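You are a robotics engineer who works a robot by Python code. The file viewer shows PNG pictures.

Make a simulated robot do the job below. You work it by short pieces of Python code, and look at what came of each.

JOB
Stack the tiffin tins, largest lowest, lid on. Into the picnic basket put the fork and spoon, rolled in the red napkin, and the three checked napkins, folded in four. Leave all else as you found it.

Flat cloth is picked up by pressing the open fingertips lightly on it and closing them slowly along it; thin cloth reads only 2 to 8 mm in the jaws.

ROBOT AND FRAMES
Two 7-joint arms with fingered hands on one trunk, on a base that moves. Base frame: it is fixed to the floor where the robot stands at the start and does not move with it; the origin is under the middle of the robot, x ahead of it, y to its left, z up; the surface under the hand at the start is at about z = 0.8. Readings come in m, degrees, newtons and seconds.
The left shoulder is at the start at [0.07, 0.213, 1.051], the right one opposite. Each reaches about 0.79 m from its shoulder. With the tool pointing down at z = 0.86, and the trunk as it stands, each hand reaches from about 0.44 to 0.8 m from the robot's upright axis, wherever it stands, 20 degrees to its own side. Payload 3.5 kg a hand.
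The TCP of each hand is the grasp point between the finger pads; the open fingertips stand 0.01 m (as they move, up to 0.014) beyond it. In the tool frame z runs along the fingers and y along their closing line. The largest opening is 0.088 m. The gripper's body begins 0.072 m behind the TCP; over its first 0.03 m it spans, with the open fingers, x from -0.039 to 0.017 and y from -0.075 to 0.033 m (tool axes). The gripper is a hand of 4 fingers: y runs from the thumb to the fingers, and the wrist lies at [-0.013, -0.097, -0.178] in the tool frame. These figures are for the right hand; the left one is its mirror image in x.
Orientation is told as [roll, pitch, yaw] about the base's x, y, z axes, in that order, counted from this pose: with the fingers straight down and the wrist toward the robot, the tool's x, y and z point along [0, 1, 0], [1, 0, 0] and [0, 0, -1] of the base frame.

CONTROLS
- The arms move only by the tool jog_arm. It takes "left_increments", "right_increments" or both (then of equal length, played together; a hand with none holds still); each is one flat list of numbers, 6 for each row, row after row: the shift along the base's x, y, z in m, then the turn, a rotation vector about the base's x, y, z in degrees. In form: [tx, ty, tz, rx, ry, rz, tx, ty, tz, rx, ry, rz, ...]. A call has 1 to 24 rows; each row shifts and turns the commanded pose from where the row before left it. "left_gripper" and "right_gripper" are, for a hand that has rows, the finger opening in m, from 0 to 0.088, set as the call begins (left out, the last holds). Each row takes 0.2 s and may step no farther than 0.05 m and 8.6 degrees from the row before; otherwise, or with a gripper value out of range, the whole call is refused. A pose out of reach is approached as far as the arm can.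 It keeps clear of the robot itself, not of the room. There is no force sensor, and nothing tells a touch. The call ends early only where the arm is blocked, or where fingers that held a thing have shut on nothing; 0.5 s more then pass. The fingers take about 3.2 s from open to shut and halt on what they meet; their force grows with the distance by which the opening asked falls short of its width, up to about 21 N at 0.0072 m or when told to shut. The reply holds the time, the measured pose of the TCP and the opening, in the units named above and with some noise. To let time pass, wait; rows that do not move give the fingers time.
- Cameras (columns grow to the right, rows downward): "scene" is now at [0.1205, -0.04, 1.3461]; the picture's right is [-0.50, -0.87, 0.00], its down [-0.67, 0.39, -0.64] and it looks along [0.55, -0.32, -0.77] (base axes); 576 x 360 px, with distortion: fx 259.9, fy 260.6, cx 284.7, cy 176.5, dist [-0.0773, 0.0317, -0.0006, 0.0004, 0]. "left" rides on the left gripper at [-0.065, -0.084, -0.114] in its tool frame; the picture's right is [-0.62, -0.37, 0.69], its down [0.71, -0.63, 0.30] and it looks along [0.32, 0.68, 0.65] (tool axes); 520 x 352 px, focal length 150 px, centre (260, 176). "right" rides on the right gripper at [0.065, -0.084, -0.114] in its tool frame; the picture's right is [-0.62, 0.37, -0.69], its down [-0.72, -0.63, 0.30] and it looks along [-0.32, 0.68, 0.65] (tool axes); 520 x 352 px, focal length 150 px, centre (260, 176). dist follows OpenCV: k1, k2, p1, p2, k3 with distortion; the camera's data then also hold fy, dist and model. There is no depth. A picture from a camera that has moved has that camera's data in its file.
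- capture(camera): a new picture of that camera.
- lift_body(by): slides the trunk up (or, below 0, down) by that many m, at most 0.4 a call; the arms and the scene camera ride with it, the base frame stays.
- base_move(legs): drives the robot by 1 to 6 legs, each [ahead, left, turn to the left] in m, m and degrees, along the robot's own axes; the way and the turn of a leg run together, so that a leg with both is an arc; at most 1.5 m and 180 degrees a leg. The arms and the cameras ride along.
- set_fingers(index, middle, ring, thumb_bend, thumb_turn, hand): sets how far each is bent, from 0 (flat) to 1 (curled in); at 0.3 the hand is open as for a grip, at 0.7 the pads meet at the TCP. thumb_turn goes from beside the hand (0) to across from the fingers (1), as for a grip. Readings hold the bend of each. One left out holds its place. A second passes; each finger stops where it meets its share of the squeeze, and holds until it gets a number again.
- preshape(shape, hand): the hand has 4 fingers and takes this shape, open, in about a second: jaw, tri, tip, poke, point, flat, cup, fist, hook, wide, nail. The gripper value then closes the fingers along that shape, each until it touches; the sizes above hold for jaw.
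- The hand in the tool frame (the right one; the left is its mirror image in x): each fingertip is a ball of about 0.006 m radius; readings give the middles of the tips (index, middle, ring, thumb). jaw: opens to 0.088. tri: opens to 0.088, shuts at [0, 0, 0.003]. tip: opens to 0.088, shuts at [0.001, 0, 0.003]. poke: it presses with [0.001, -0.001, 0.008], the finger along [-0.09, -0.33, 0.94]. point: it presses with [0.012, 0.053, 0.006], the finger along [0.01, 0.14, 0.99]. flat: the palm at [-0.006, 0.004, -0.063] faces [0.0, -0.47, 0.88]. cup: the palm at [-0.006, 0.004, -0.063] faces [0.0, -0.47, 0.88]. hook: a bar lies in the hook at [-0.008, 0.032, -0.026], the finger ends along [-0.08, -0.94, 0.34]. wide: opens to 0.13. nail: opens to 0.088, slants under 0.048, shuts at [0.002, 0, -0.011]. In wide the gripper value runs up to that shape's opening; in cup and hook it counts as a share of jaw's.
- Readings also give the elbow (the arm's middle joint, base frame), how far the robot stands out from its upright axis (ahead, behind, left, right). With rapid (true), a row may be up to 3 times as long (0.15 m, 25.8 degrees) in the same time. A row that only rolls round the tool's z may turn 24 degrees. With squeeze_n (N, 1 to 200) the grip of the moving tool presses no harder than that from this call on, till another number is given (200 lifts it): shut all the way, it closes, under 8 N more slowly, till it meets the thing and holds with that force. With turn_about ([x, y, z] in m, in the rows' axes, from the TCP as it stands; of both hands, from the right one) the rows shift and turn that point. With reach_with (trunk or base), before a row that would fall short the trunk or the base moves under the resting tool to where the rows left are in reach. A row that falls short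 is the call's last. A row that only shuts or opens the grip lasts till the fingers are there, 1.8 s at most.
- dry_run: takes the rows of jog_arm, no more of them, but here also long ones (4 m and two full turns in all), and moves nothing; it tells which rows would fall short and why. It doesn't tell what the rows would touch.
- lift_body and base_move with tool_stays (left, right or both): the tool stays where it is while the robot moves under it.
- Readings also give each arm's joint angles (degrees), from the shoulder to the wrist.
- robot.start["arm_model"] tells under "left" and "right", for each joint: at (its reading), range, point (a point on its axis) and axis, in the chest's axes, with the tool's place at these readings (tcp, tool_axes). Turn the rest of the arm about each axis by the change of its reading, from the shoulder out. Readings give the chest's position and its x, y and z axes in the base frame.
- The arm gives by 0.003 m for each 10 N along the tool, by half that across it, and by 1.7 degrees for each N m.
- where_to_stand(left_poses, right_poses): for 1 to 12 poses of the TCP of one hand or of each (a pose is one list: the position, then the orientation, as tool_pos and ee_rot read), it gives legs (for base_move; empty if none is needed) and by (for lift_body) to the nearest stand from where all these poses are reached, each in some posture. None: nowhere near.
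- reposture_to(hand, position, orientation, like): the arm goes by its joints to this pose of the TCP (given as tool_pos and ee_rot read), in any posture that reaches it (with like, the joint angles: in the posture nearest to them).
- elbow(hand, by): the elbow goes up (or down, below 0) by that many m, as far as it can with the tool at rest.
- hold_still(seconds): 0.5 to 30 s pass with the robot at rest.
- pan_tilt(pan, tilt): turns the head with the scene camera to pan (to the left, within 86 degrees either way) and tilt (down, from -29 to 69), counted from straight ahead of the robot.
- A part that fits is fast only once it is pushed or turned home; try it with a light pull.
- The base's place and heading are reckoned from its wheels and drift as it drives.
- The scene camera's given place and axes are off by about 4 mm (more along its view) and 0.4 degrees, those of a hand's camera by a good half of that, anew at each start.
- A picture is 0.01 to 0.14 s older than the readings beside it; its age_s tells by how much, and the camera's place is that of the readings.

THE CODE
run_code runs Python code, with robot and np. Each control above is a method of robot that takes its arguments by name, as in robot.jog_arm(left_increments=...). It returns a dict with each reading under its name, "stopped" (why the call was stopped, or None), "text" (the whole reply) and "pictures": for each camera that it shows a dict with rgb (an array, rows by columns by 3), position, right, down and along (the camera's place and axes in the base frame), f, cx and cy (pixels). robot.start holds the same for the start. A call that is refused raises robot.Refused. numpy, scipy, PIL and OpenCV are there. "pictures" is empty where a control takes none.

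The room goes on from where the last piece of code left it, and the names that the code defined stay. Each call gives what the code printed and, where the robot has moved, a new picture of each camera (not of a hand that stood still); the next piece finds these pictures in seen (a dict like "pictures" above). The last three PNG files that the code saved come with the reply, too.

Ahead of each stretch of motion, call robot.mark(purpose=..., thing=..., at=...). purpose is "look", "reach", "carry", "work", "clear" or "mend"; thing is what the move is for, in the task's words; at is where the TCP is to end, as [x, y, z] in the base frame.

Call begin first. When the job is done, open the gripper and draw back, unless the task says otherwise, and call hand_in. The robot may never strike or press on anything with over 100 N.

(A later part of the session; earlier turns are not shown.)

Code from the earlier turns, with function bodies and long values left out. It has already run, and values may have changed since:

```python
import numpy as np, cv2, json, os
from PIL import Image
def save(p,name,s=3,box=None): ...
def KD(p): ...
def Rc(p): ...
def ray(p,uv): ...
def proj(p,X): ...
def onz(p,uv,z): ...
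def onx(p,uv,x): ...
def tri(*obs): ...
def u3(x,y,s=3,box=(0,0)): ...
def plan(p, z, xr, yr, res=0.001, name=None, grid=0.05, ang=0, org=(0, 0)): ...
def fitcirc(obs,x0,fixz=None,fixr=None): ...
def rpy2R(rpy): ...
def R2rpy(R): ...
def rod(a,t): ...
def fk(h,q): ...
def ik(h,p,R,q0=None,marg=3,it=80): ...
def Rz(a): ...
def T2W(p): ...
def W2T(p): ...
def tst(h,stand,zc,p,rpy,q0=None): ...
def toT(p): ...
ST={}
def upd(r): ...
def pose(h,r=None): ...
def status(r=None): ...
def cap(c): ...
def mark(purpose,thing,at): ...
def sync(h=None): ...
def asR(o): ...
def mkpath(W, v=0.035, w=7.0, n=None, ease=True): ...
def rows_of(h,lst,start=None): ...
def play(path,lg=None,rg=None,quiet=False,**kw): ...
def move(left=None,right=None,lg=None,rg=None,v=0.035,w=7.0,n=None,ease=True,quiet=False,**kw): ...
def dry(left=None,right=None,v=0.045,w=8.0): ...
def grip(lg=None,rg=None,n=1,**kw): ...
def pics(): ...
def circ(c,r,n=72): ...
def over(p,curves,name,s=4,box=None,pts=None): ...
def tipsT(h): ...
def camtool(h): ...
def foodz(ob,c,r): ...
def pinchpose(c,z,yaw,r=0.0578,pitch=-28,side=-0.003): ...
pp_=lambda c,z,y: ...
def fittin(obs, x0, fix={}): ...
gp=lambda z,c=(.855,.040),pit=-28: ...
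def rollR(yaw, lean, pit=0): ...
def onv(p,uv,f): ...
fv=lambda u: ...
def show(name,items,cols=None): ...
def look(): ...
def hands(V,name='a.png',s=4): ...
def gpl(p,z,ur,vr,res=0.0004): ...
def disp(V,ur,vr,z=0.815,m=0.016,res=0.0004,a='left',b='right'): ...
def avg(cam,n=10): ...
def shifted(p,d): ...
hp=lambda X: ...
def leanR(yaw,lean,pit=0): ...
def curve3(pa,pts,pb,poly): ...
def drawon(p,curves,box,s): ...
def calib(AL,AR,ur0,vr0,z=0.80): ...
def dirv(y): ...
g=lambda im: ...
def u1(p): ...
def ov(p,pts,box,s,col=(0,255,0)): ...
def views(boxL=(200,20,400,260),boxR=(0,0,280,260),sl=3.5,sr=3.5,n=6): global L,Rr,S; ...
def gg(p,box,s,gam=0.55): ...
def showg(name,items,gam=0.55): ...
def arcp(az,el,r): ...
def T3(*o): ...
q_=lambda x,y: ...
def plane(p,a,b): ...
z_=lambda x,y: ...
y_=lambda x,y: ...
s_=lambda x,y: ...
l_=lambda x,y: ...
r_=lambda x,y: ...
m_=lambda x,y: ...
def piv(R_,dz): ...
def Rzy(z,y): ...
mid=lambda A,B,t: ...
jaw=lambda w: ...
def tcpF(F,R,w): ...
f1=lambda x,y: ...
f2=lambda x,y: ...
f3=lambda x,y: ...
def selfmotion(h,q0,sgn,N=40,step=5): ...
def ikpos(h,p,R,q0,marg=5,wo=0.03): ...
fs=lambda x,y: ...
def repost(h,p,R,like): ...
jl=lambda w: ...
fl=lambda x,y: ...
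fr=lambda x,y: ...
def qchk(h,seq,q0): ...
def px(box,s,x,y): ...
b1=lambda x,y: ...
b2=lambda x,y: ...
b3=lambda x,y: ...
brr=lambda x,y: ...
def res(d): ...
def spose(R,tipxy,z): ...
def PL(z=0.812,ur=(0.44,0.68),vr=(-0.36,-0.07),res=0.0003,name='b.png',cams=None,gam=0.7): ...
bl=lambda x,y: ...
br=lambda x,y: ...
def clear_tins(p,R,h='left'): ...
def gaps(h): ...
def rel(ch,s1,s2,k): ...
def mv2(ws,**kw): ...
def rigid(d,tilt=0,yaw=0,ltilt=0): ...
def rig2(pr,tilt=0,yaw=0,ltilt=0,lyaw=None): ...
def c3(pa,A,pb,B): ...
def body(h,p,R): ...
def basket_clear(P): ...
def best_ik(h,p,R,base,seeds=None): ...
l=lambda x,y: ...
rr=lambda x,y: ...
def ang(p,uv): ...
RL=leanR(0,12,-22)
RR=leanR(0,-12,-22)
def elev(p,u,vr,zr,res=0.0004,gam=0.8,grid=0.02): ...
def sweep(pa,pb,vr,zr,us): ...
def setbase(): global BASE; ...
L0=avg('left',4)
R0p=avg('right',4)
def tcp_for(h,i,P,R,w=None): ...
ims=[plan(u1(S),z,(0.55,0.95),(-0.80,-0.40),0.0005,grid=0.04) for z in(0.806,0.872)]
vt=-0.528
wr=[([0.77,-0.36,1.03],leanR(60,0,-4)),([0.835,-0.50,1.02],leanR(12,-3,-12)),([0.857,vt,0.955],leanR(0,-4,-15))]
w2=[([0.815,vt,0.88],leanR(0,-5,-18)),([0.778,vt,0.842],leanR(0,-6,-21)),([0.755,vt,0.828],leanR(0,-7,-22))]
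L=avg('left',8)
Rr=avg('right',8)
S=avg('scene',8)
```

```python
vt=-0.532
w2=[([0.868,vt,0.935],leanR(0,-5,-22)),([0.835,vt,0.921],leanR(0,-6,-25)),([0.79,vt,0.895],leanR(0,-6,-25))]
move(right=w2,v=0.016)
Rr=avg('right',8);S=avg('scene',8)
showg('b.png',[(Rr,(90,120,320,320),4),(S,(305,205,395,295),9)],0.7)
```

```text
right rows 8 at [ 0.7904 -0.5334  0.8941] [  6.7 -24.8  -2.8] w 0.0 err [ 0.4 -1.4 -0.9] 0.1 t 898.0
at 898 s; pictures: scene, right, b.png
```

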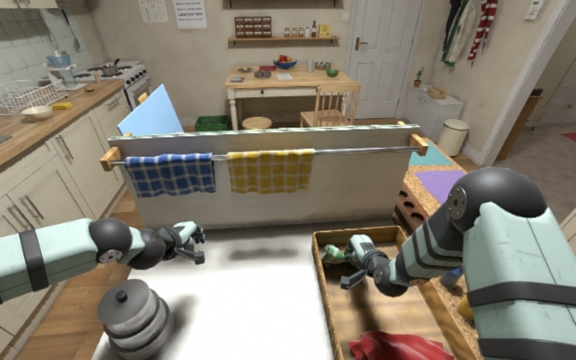

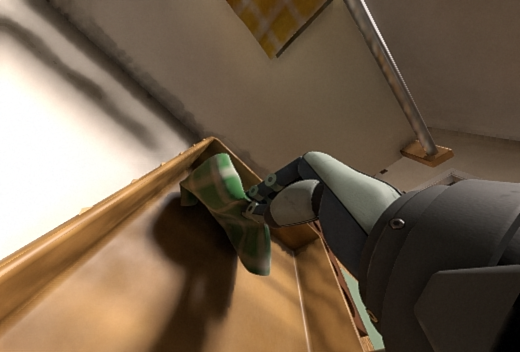

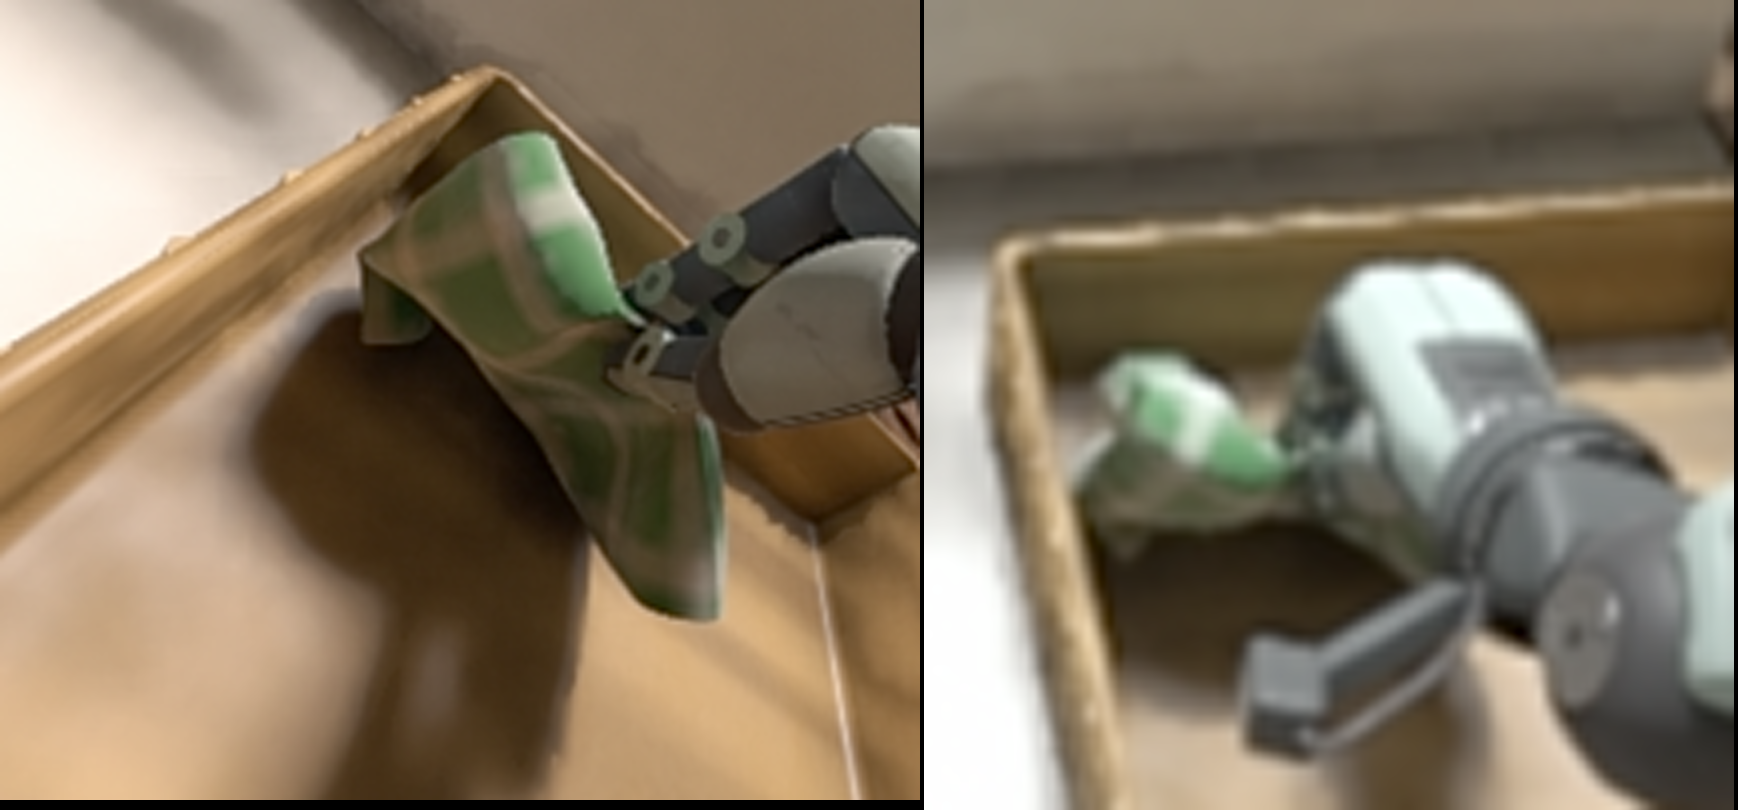

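```python
print(onz(Rr,(181,206),0.807),onz(Rr,(197,204),0.807),tri((Rr,(181,206)),(S,(305+205/9,205+555/9))))
w2=[([0.755,vt,0.882],leanR(0,-6,-25)),([0.73,vt,0.862],leanR(0,-7,-24))]
move(right=w2,v=0.016)
Rr=avg('right',8);S=avg('scene',8)
showg('b.png',[(Rr,(90,120,320,320),4),(S,(305,215,395,305),9)],0.7)
```

```text
[ 0.8187 -0.4865  0.807 ] [ 0.8381 -0.502   0.807 ] (array([ 0.8055, -0.4852,  0.8204]), [0.0006, 0.0006])
right rows 6 at [ 0.7305 -0.5337  0.8612] [  7.5 -23.8  -3.2] w 0.0 err [ 0.5 -1.7 -0.8] 0.2 t 900.0
at 900 s; pictures: scene, right, b.png
```

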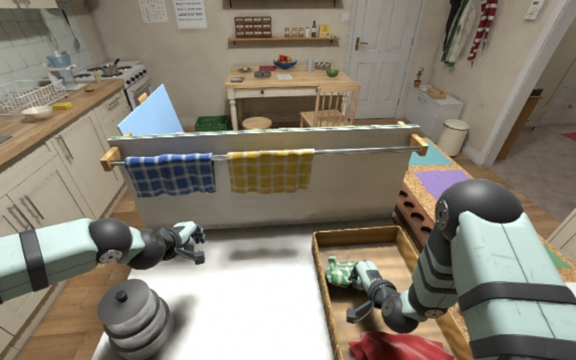

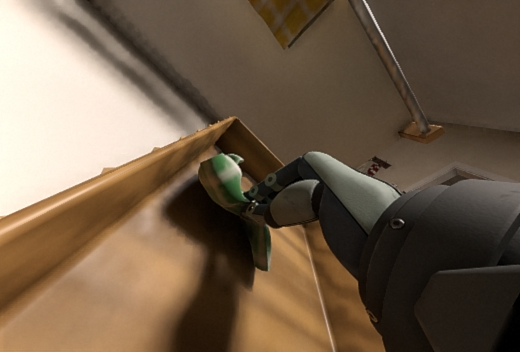

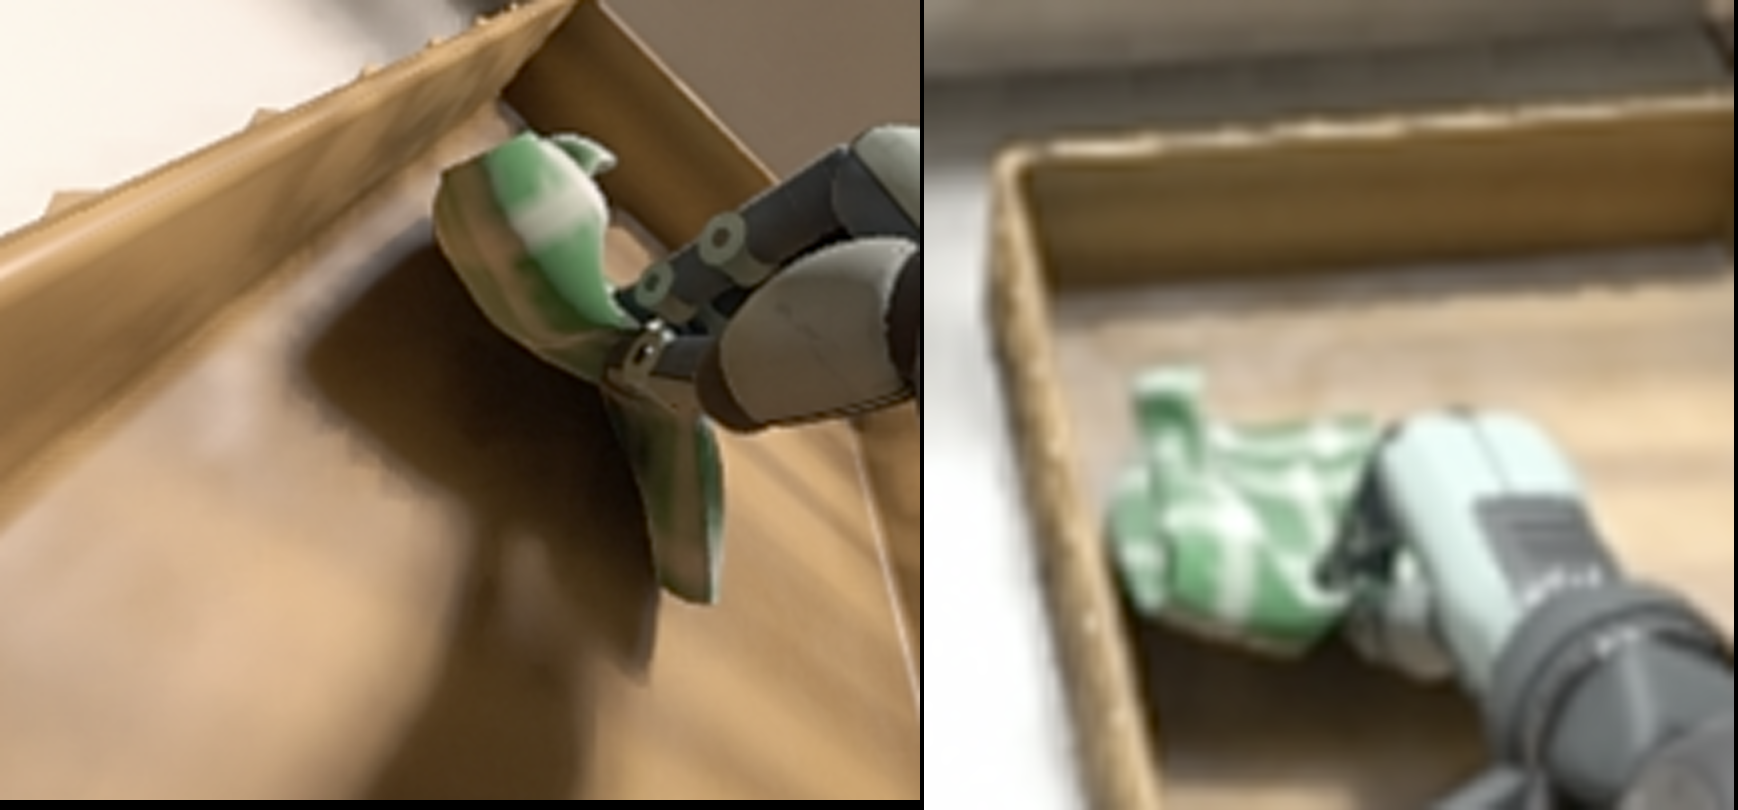

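```python
L=avg('left',12);Rr=avg('right',16);S=avg('scene',20)
showg('b.png',[(Rr,(170,135,290,290),6),(S,(318,245,378,300),14)],0.6)
showg('a.png',[(L,(360,0,520,160),6)],0.7)
for nm,a,b in(('farcorner',(243,161),(332.5,256.5)),('ridgeL',(222,153),(330,277)),('side',(199,170),(325.5,272))):
    print(nm,tri((Rr,a),(S,b)))
```

```text
farcorner (array([ 0.8153, -0.5035,  0.8547]), [0.0057, 0.0057])
ridgeL (array([ 0.7338, -0.4736,  0.8789]), [0.0051, 0.0051])
side (array([ 0.7906, -0.4736,  0.8134]), [0.0022, 0.0022])
at 900 s; pictures: b.png, a.png
```

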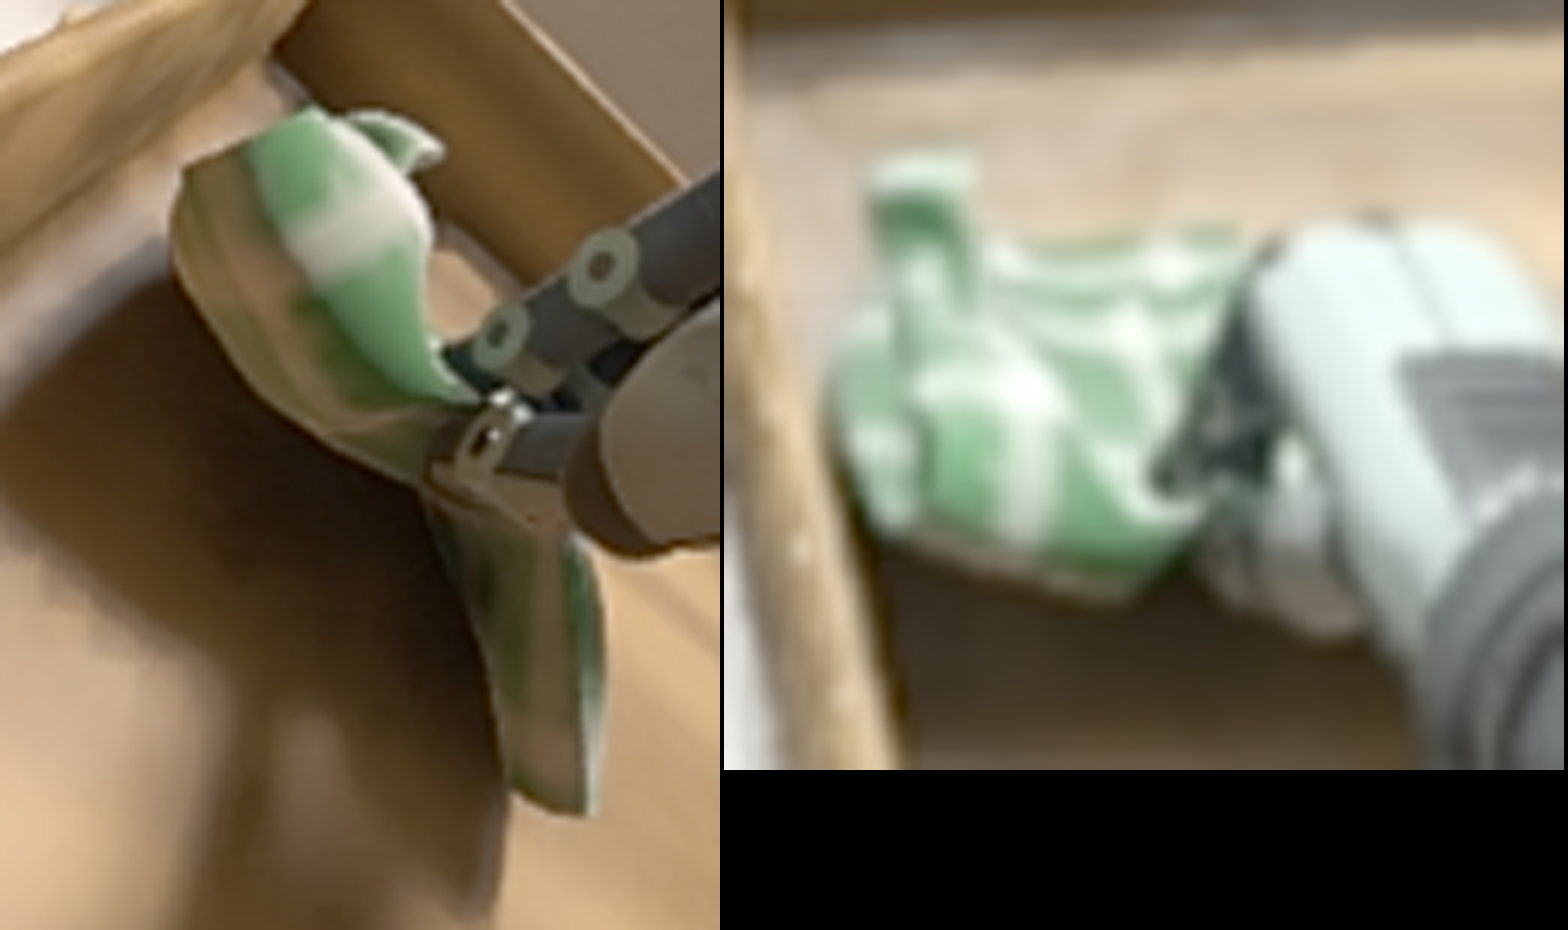

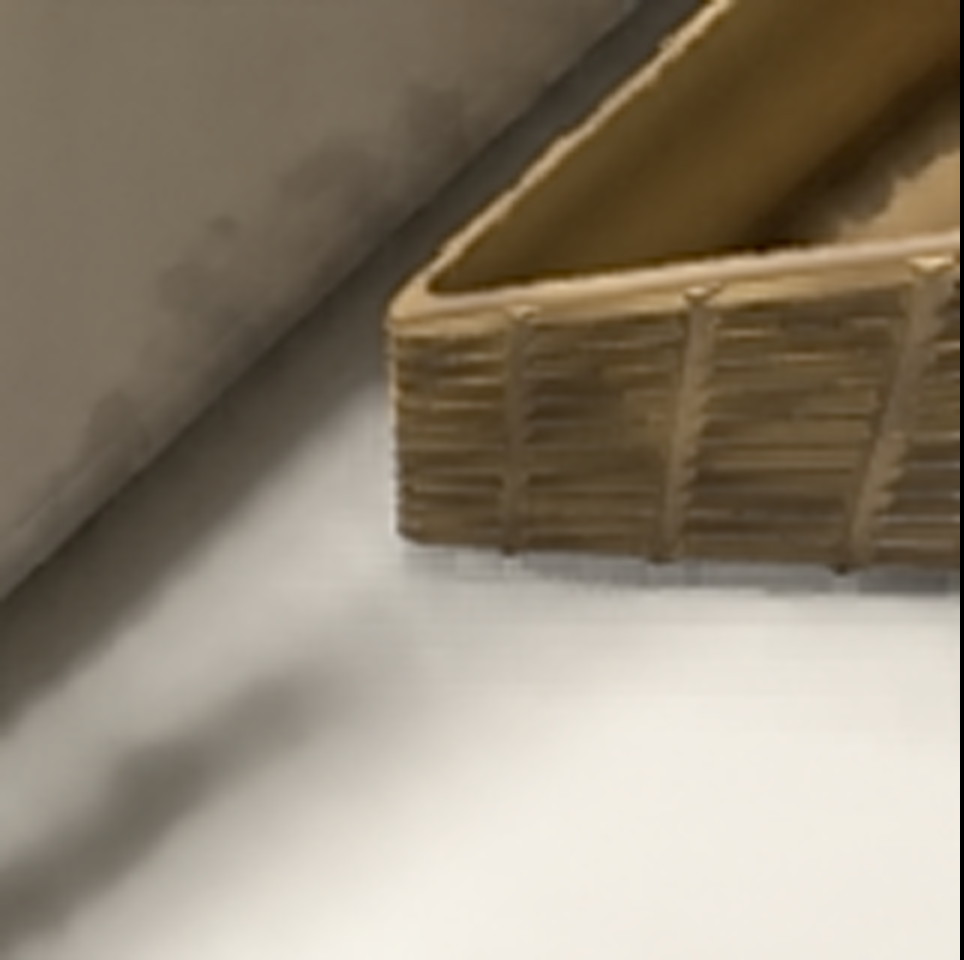

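```python
w2=[([0.712,vt,0.842],leanR(0,-7,-23)),([0.703,vt,0.829],leanR(0,-7,-22))]
for p,R in w2: print(body('right',np.array(p),R).round(3)[[0,1,3,6]],np.array(p)+R@[0.065,-0.084,-0.114])
move(right=w2,v=0.014)
Rr=avg('right',12);S=avg('scene',16)
showg('b.png',[(Rr,(170,135,290,290),6),(S,(318,250,378,305),14)],0.6)
```

```text
[[ 0.615 -0.575  0.874]
 [ 0.615 -0.52   0.881]
 [ 0.58  -0.577  0.892]
 [ 0.518 -0.558  0.951]] [ 0.5901 -0.4763  0.9215]
[[ 0.606 -0.575  0.863]
 [ 0.606 -0.52   0.869]
 [ 0.572 -0.578  0.881]
 [ 0.511 -0.559  0.941]] [ 0.5824 -0.4765  0.9106]
right rows 5 at [ 0.7037 -0.533   0.8287] [  7.5 -21.9  -2.9] w 0.0 err [ 0.7 -1.  -0.3] 0.1 t 901.3
at 901 s; pictures: scene, right, b.png
```

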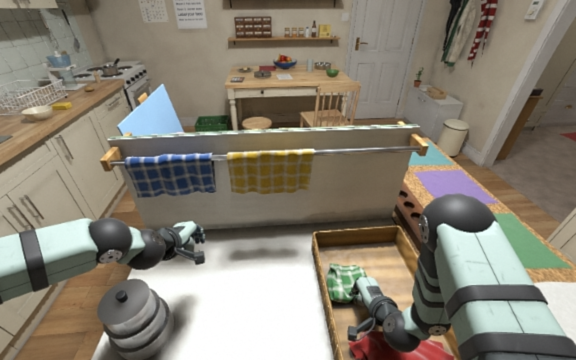

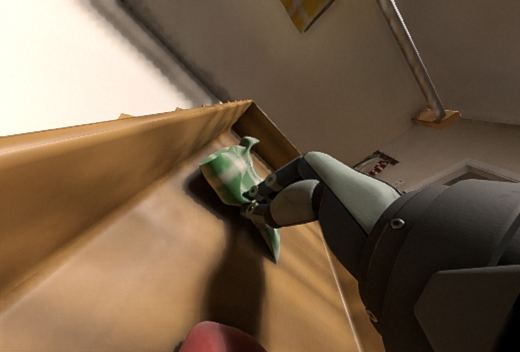

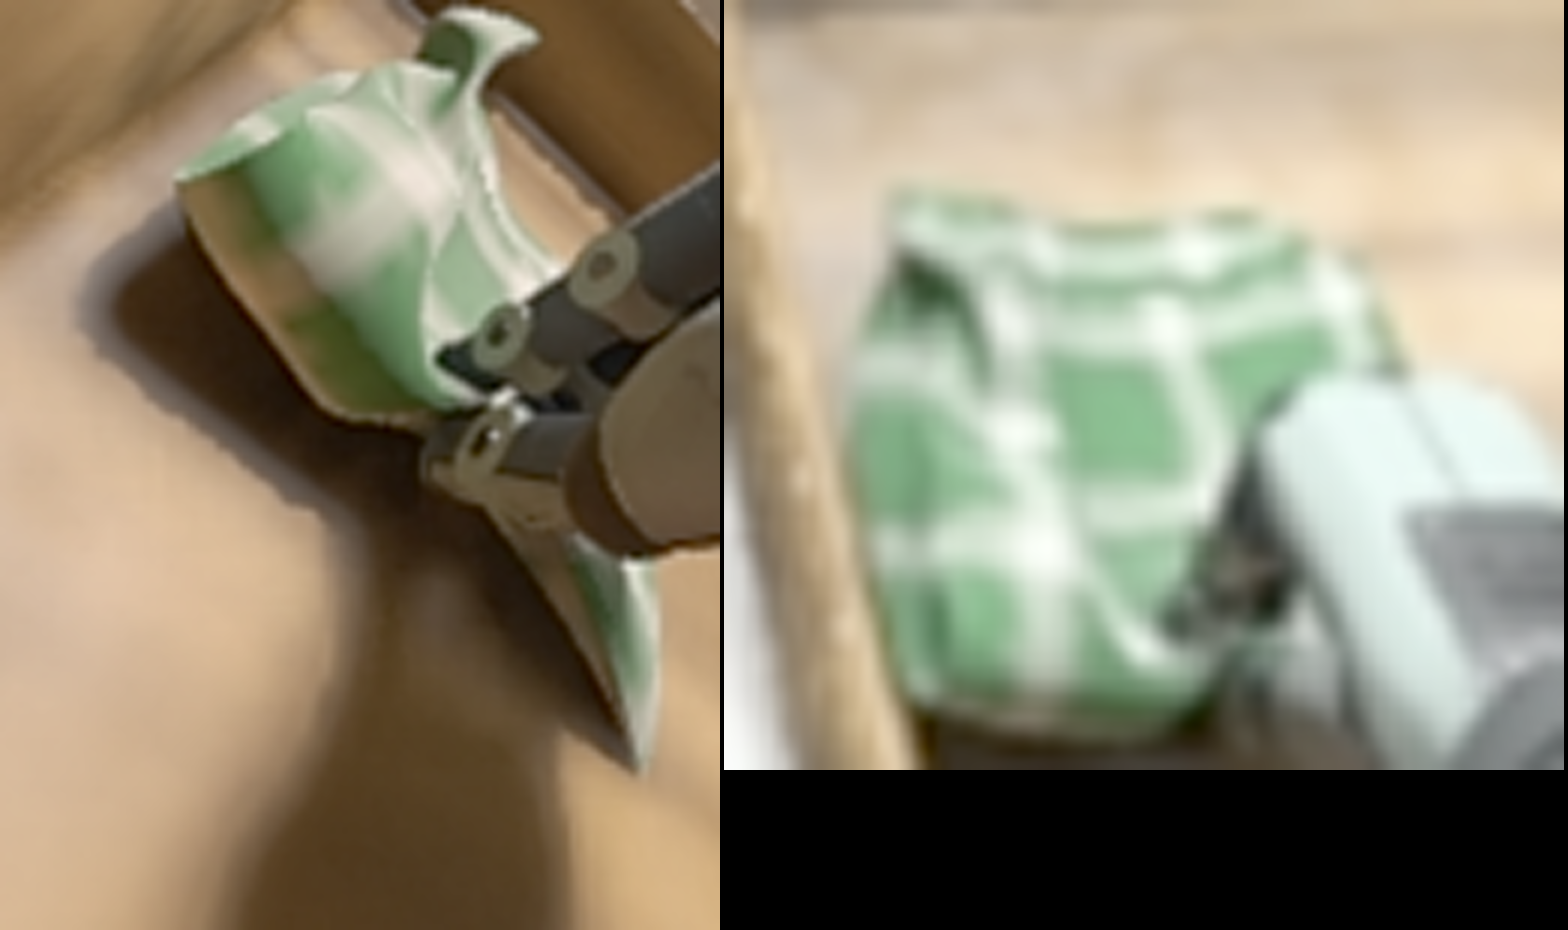

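```python
mark('clear','green checked napkin',[0.70,-0.50,0.97])
move(right=[([0.700,vt,0.832],leanR(0,-7,-20))],rg=0.032,n=4,ease=False)
move(right=[([0.680,vt,0.836],leanR(0,-7,-13)),([0.678,vt,0.88],leanR(0,-7,-10)),([0.71,-0.515,0.96],leanR(0,-8,-8))],v=0.02)
Rr=avg('right',12);S=avg('scene',16)
showg('b.png',[(Rr,(130,150,320,340),4.5),(S,(318,250,388,315),13)],0.6)
ims=[plan(u1(p),0.812,(0.64,0.90),(-0.66,-0.42),0.0003,grid=0.04) for p in(S,Rr)]
Image.fromarray(np.hstack(ims)).save('a.png')
```

```text
right rows 4 at [ 0.701  -0.5332  0.8315] [  7.5 -19.9  -2.4] w 0.0301 err [ 1.  -1.2 -0.5] 0.2 t 902.4
right rows 9 at [ 0.7109 -0.5165  0.9605] [ 7.9 -7.9 -1.4] w 0.0311 err [ 0.9 -1.5  0.5] 0.4 t 904.8
at 905 s; pictures: scene, right, b.png, a.png
```

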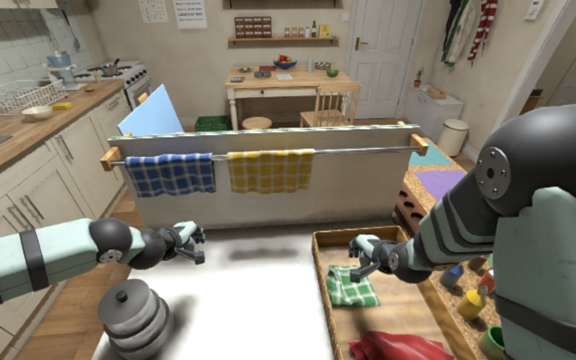

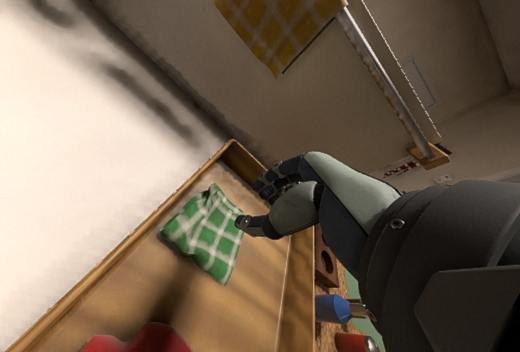

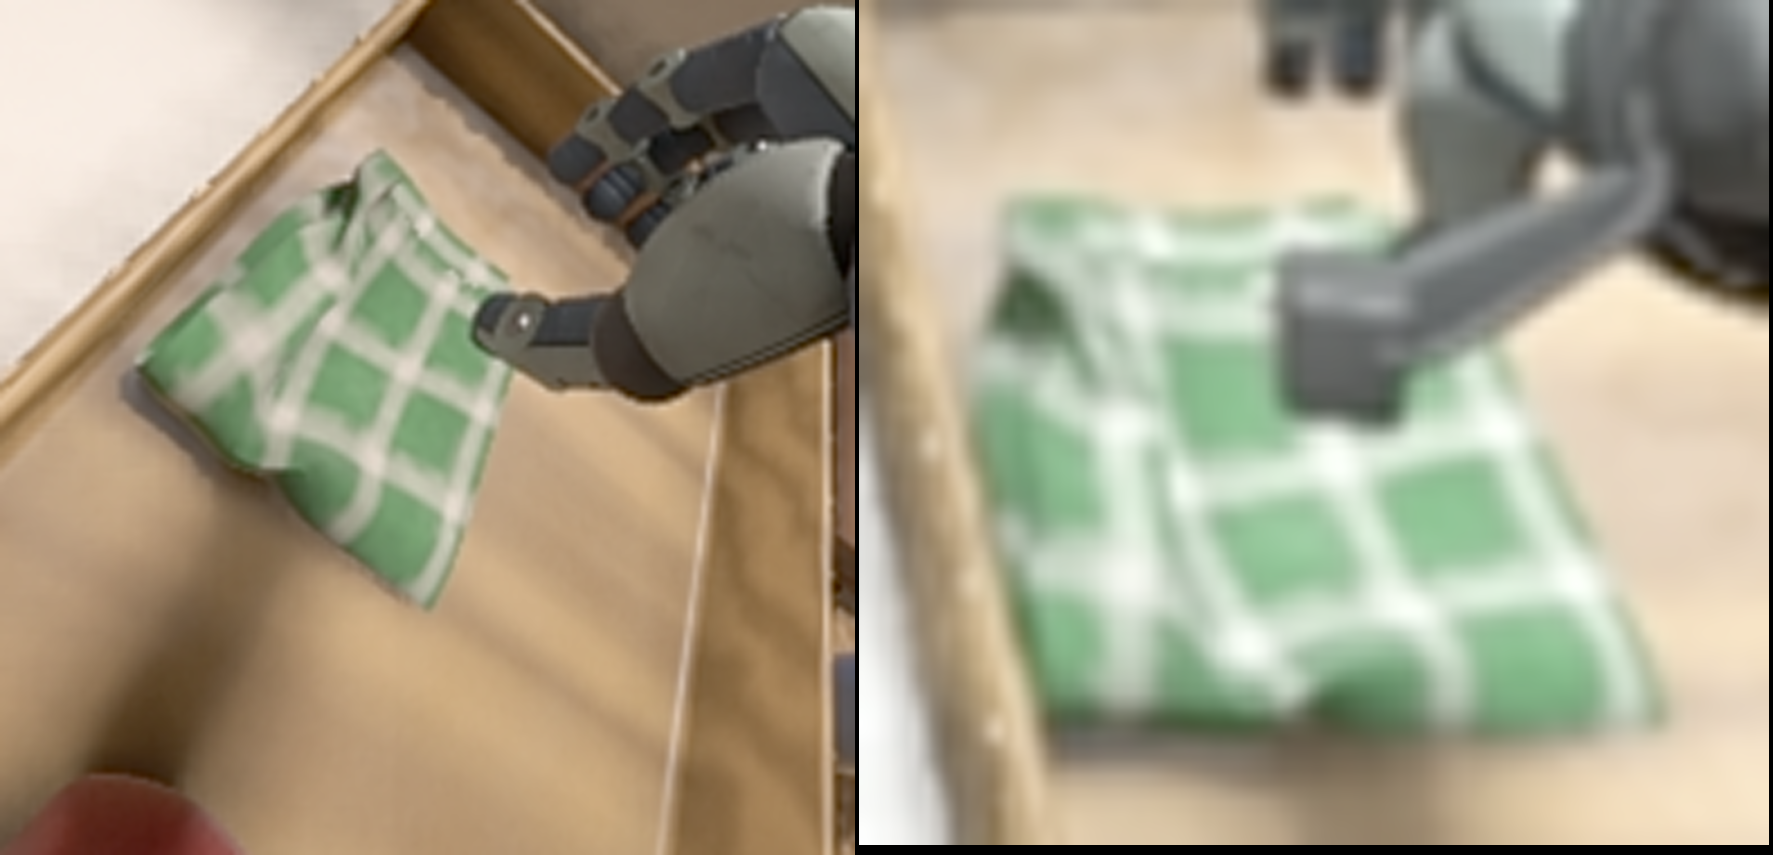

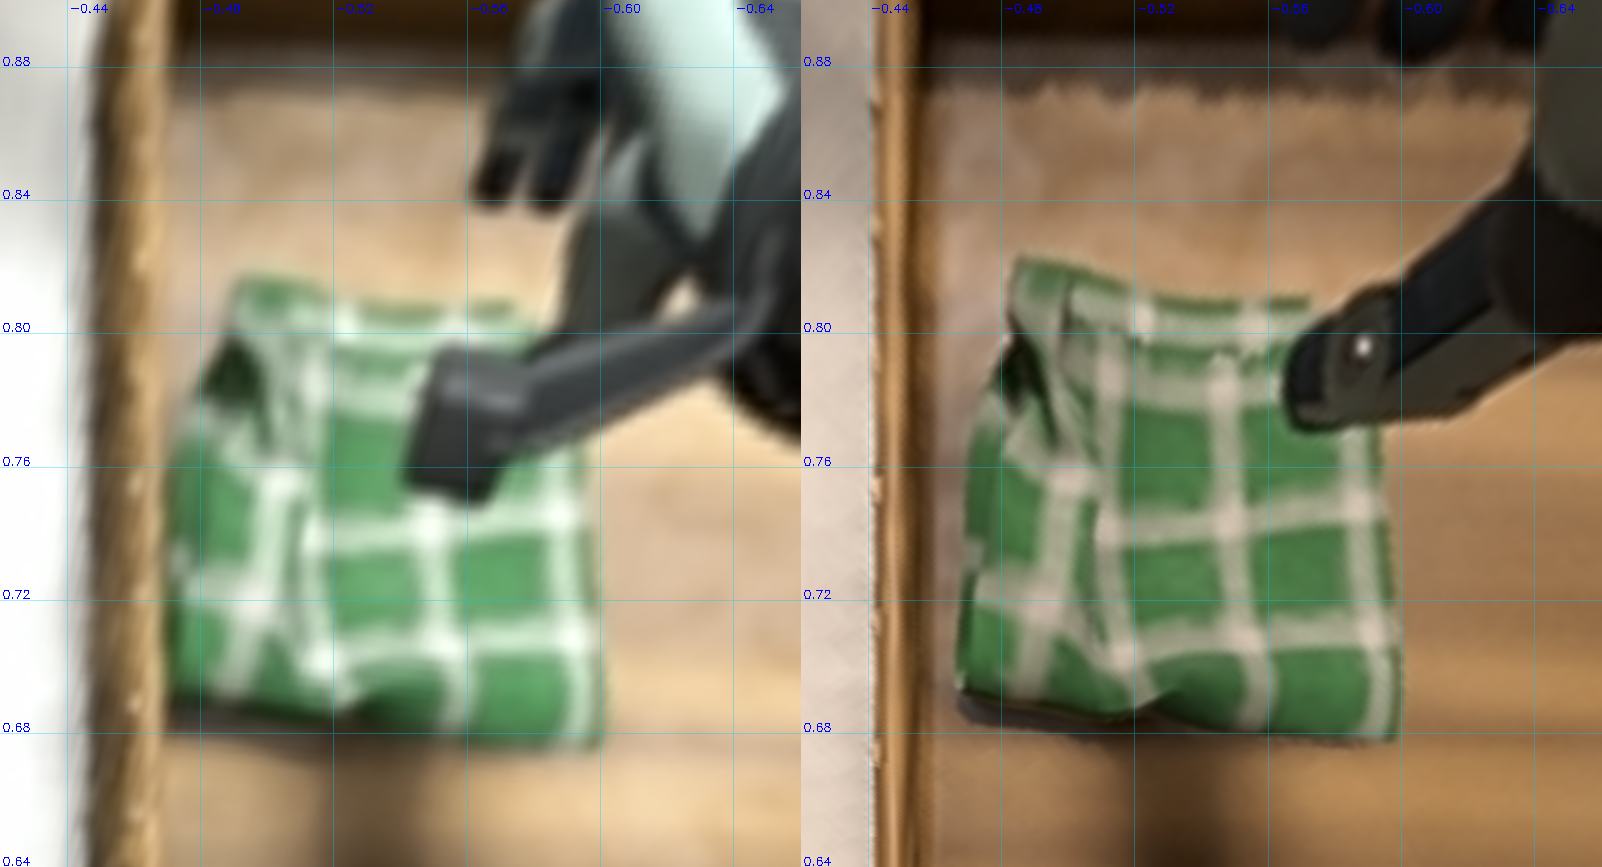

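```python
L=avg('left',12)
R_g=Rr
ims=[elev(p,0.945,(-0.48,0.10),(0.97,1.16),0.0003,0.6) for p in(L,Rr,L0,R0p)]
Image.fromarray(np.vstack(ims[:2])).save('a.png');Image.fromarray(np.vstack(ims[2:])).save('b.png')
for p in(L,Rr,L0,R0p):print(p['position'])
```

```text
[ 0.6693 -0.178   1.0739]
[ 0.6118 -0.4651  1.0709]
[ 0.7087 -0.231   1.0294]
[ 0.7128 -0.3114  1.0315]
at 905 s; pictures: a.png, b.png
```

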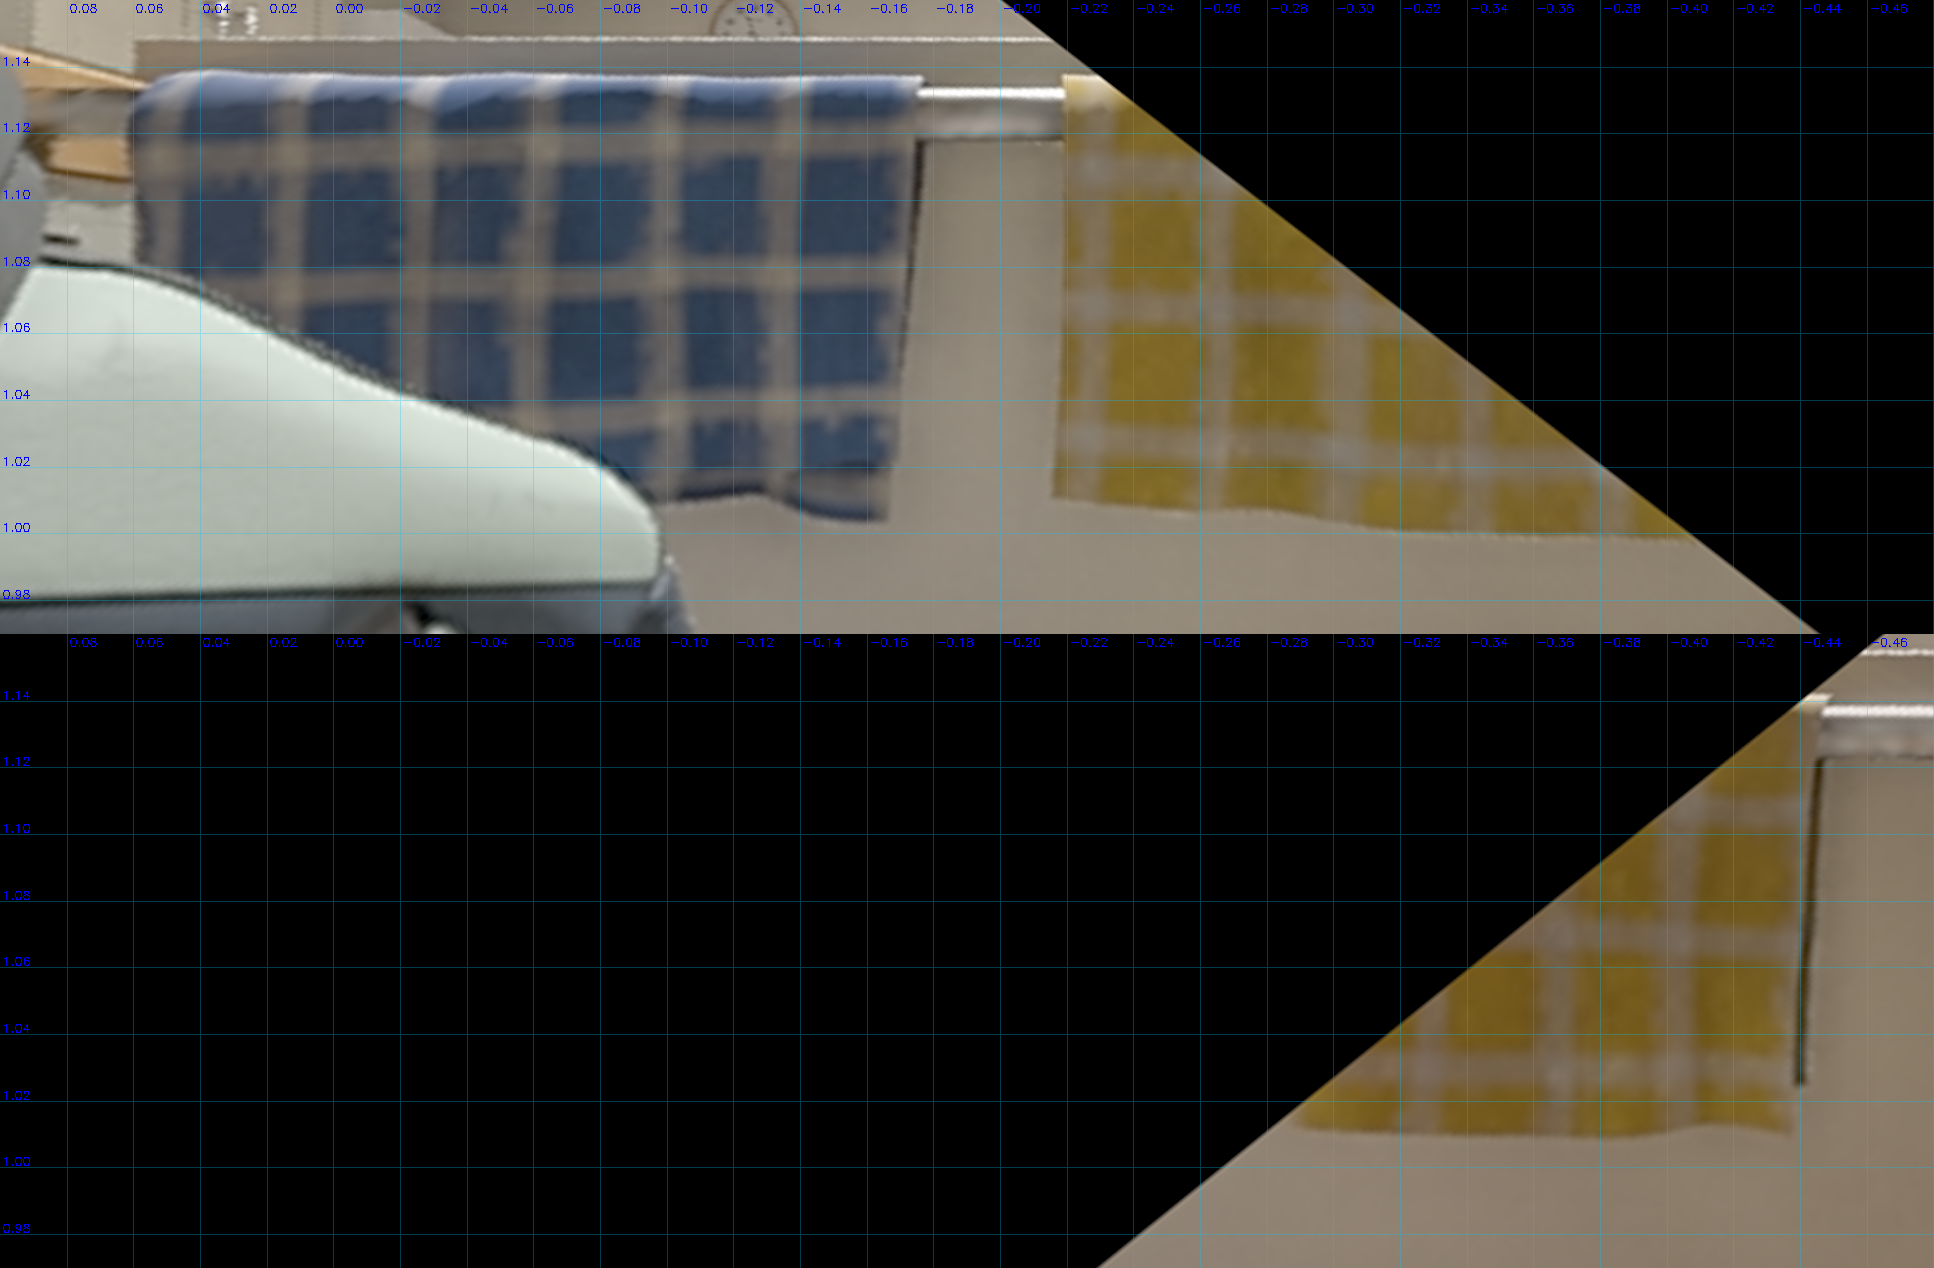

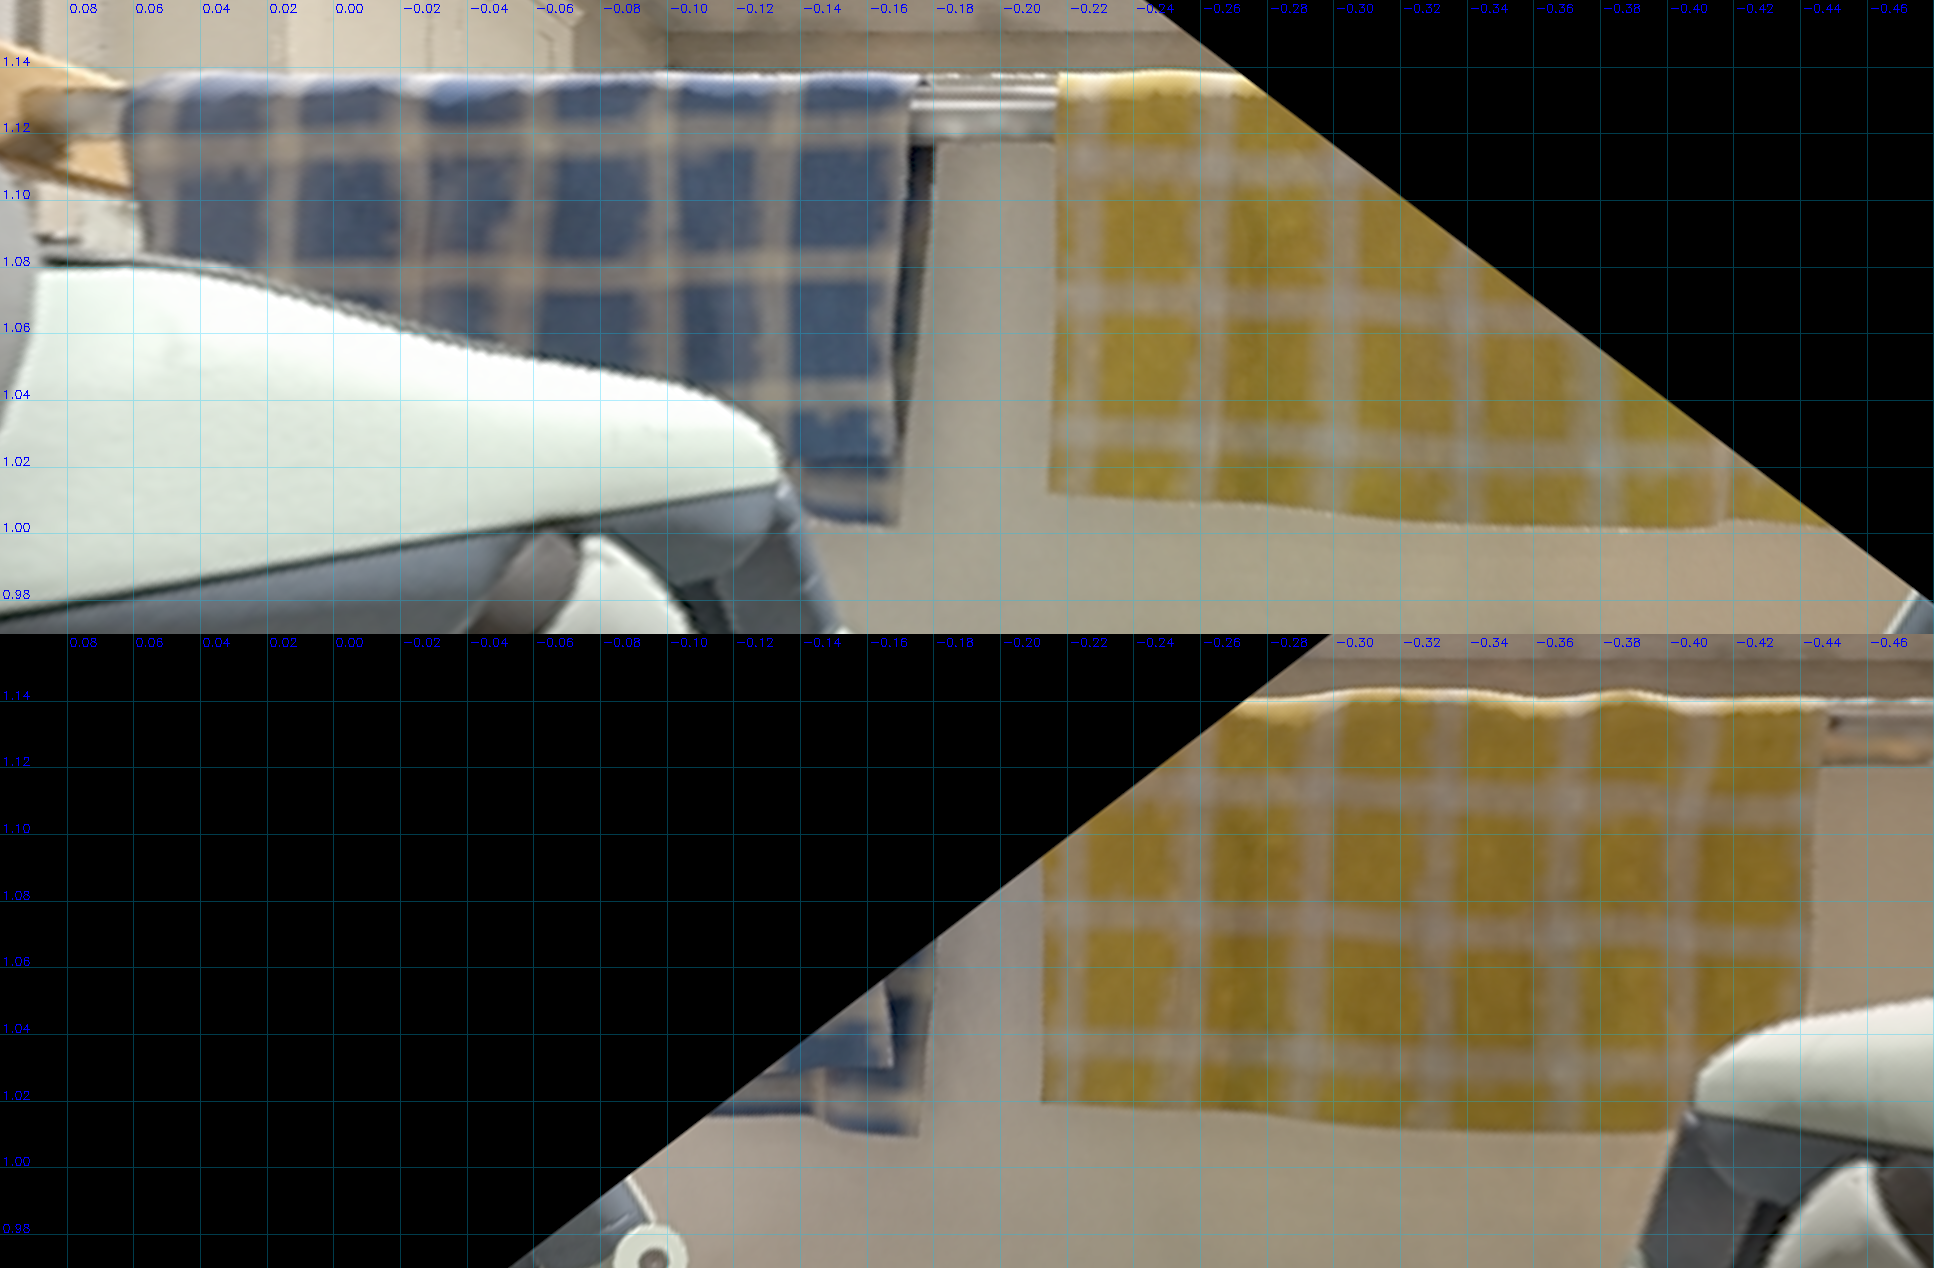

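```python
vl,vr=-0.247,-0.418
wl=[([0.81,-0.20,1.11],leanR(-2,12,-16)),([0.87,vl,1.18],RL),([0.930,vl,1.16],RL)]
wr=[([0.79,-0.46,1.11],leanR(0,-12,-16)),([0.875,vr,1.18],RR),([0.934,vr,1.162],RR)]
qchk('left',wl+[([0.944,vl,1.129],RL)],ST['left_joint angles']);qchk('right',wr+[([0.947,vr,1.133],RR)],ST['right_joint angles'])
d=dry(left=wl+[([0.944,vl,1.129],RL)],right=wr+[([0.947,vr,1.133],RR)])
if 'every row' in d['text']:
    mark('reach','yellow checked napkin',[0.944,vl,1.129])
    move(left=wl,right=wr,lg=0.046,rg=0.046,v=0.035)
    L=avg('left',10);Rr=avg('right',10)
    ims=[elev(p,0.945,(-0.50,-0.16),(1.07,1.19),0.00036) for p in(L,Rr)]
    Image.fromarray(np.hstack(ims)).save('a.png')
```

```text
[125.  31.  66.  97.  50.  15. -20.] 0.0001 [0.49 0.04 1.31]
[126.  16.  68.  75.  51.  11. -22.] 0.0001 [ 0.5  -0.03  1.33]
[119.   8.  64.  53.  44.   4. -31.] 0.0001 [ 0.53 -0.07  1.3 ]
[114.   7.  63.  50.  41.   5. -32.] 0.0001 [ 0.54 -0.08  1.28]
[155.  -6.  -5. 108. -14.   7.  13.] 0.0 [ 0.41 -0.49  1.42]
[148. -10.  -3.  83.  -8.  -4.  21.] 0.0001 [ 0.44 -0.47  1.4 ]
[134.  -8.  -4.  63.  -8. -11.  21.] 0.0 [ 0.49 -0.47  1.35]
[129.  -8.  -4.  60.  -7.  -9.  21.] 0.0001 [ 0.51 -0.47  1.33]
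every row is in reach
left fingertips at the last pose, as now bent (base frame): [[0.906, -0.418, 1.135], [0.908, -0.404, 1.132], [0.91, -0.39, 1.132], [0.868, -0.409, 1.118]]
right fingertips at the last pose, as now bent (base frame): [[0.88, -0.581, 1.139], [0.878, -0.594, 1.136], [0.874, -0.608, 1.136], [0.839, -0.575, 1.122]]
left rows 12 at [ 0.9308 -0.2479  1.1603] [-12.9 -21.5   4.7] w 0.0448 err [ 0.8 -0.9  0.3] 0.1 t 907.8
right rows 12 at [ 0.9345 -0.4194  1.1625] [ 13.  -21.6  -5.1] w 0.0441 err [ 0.5 -1.4  0.5] 0.3 t 907.8
at 908 s; pictures: scene, right, left, a.png
```

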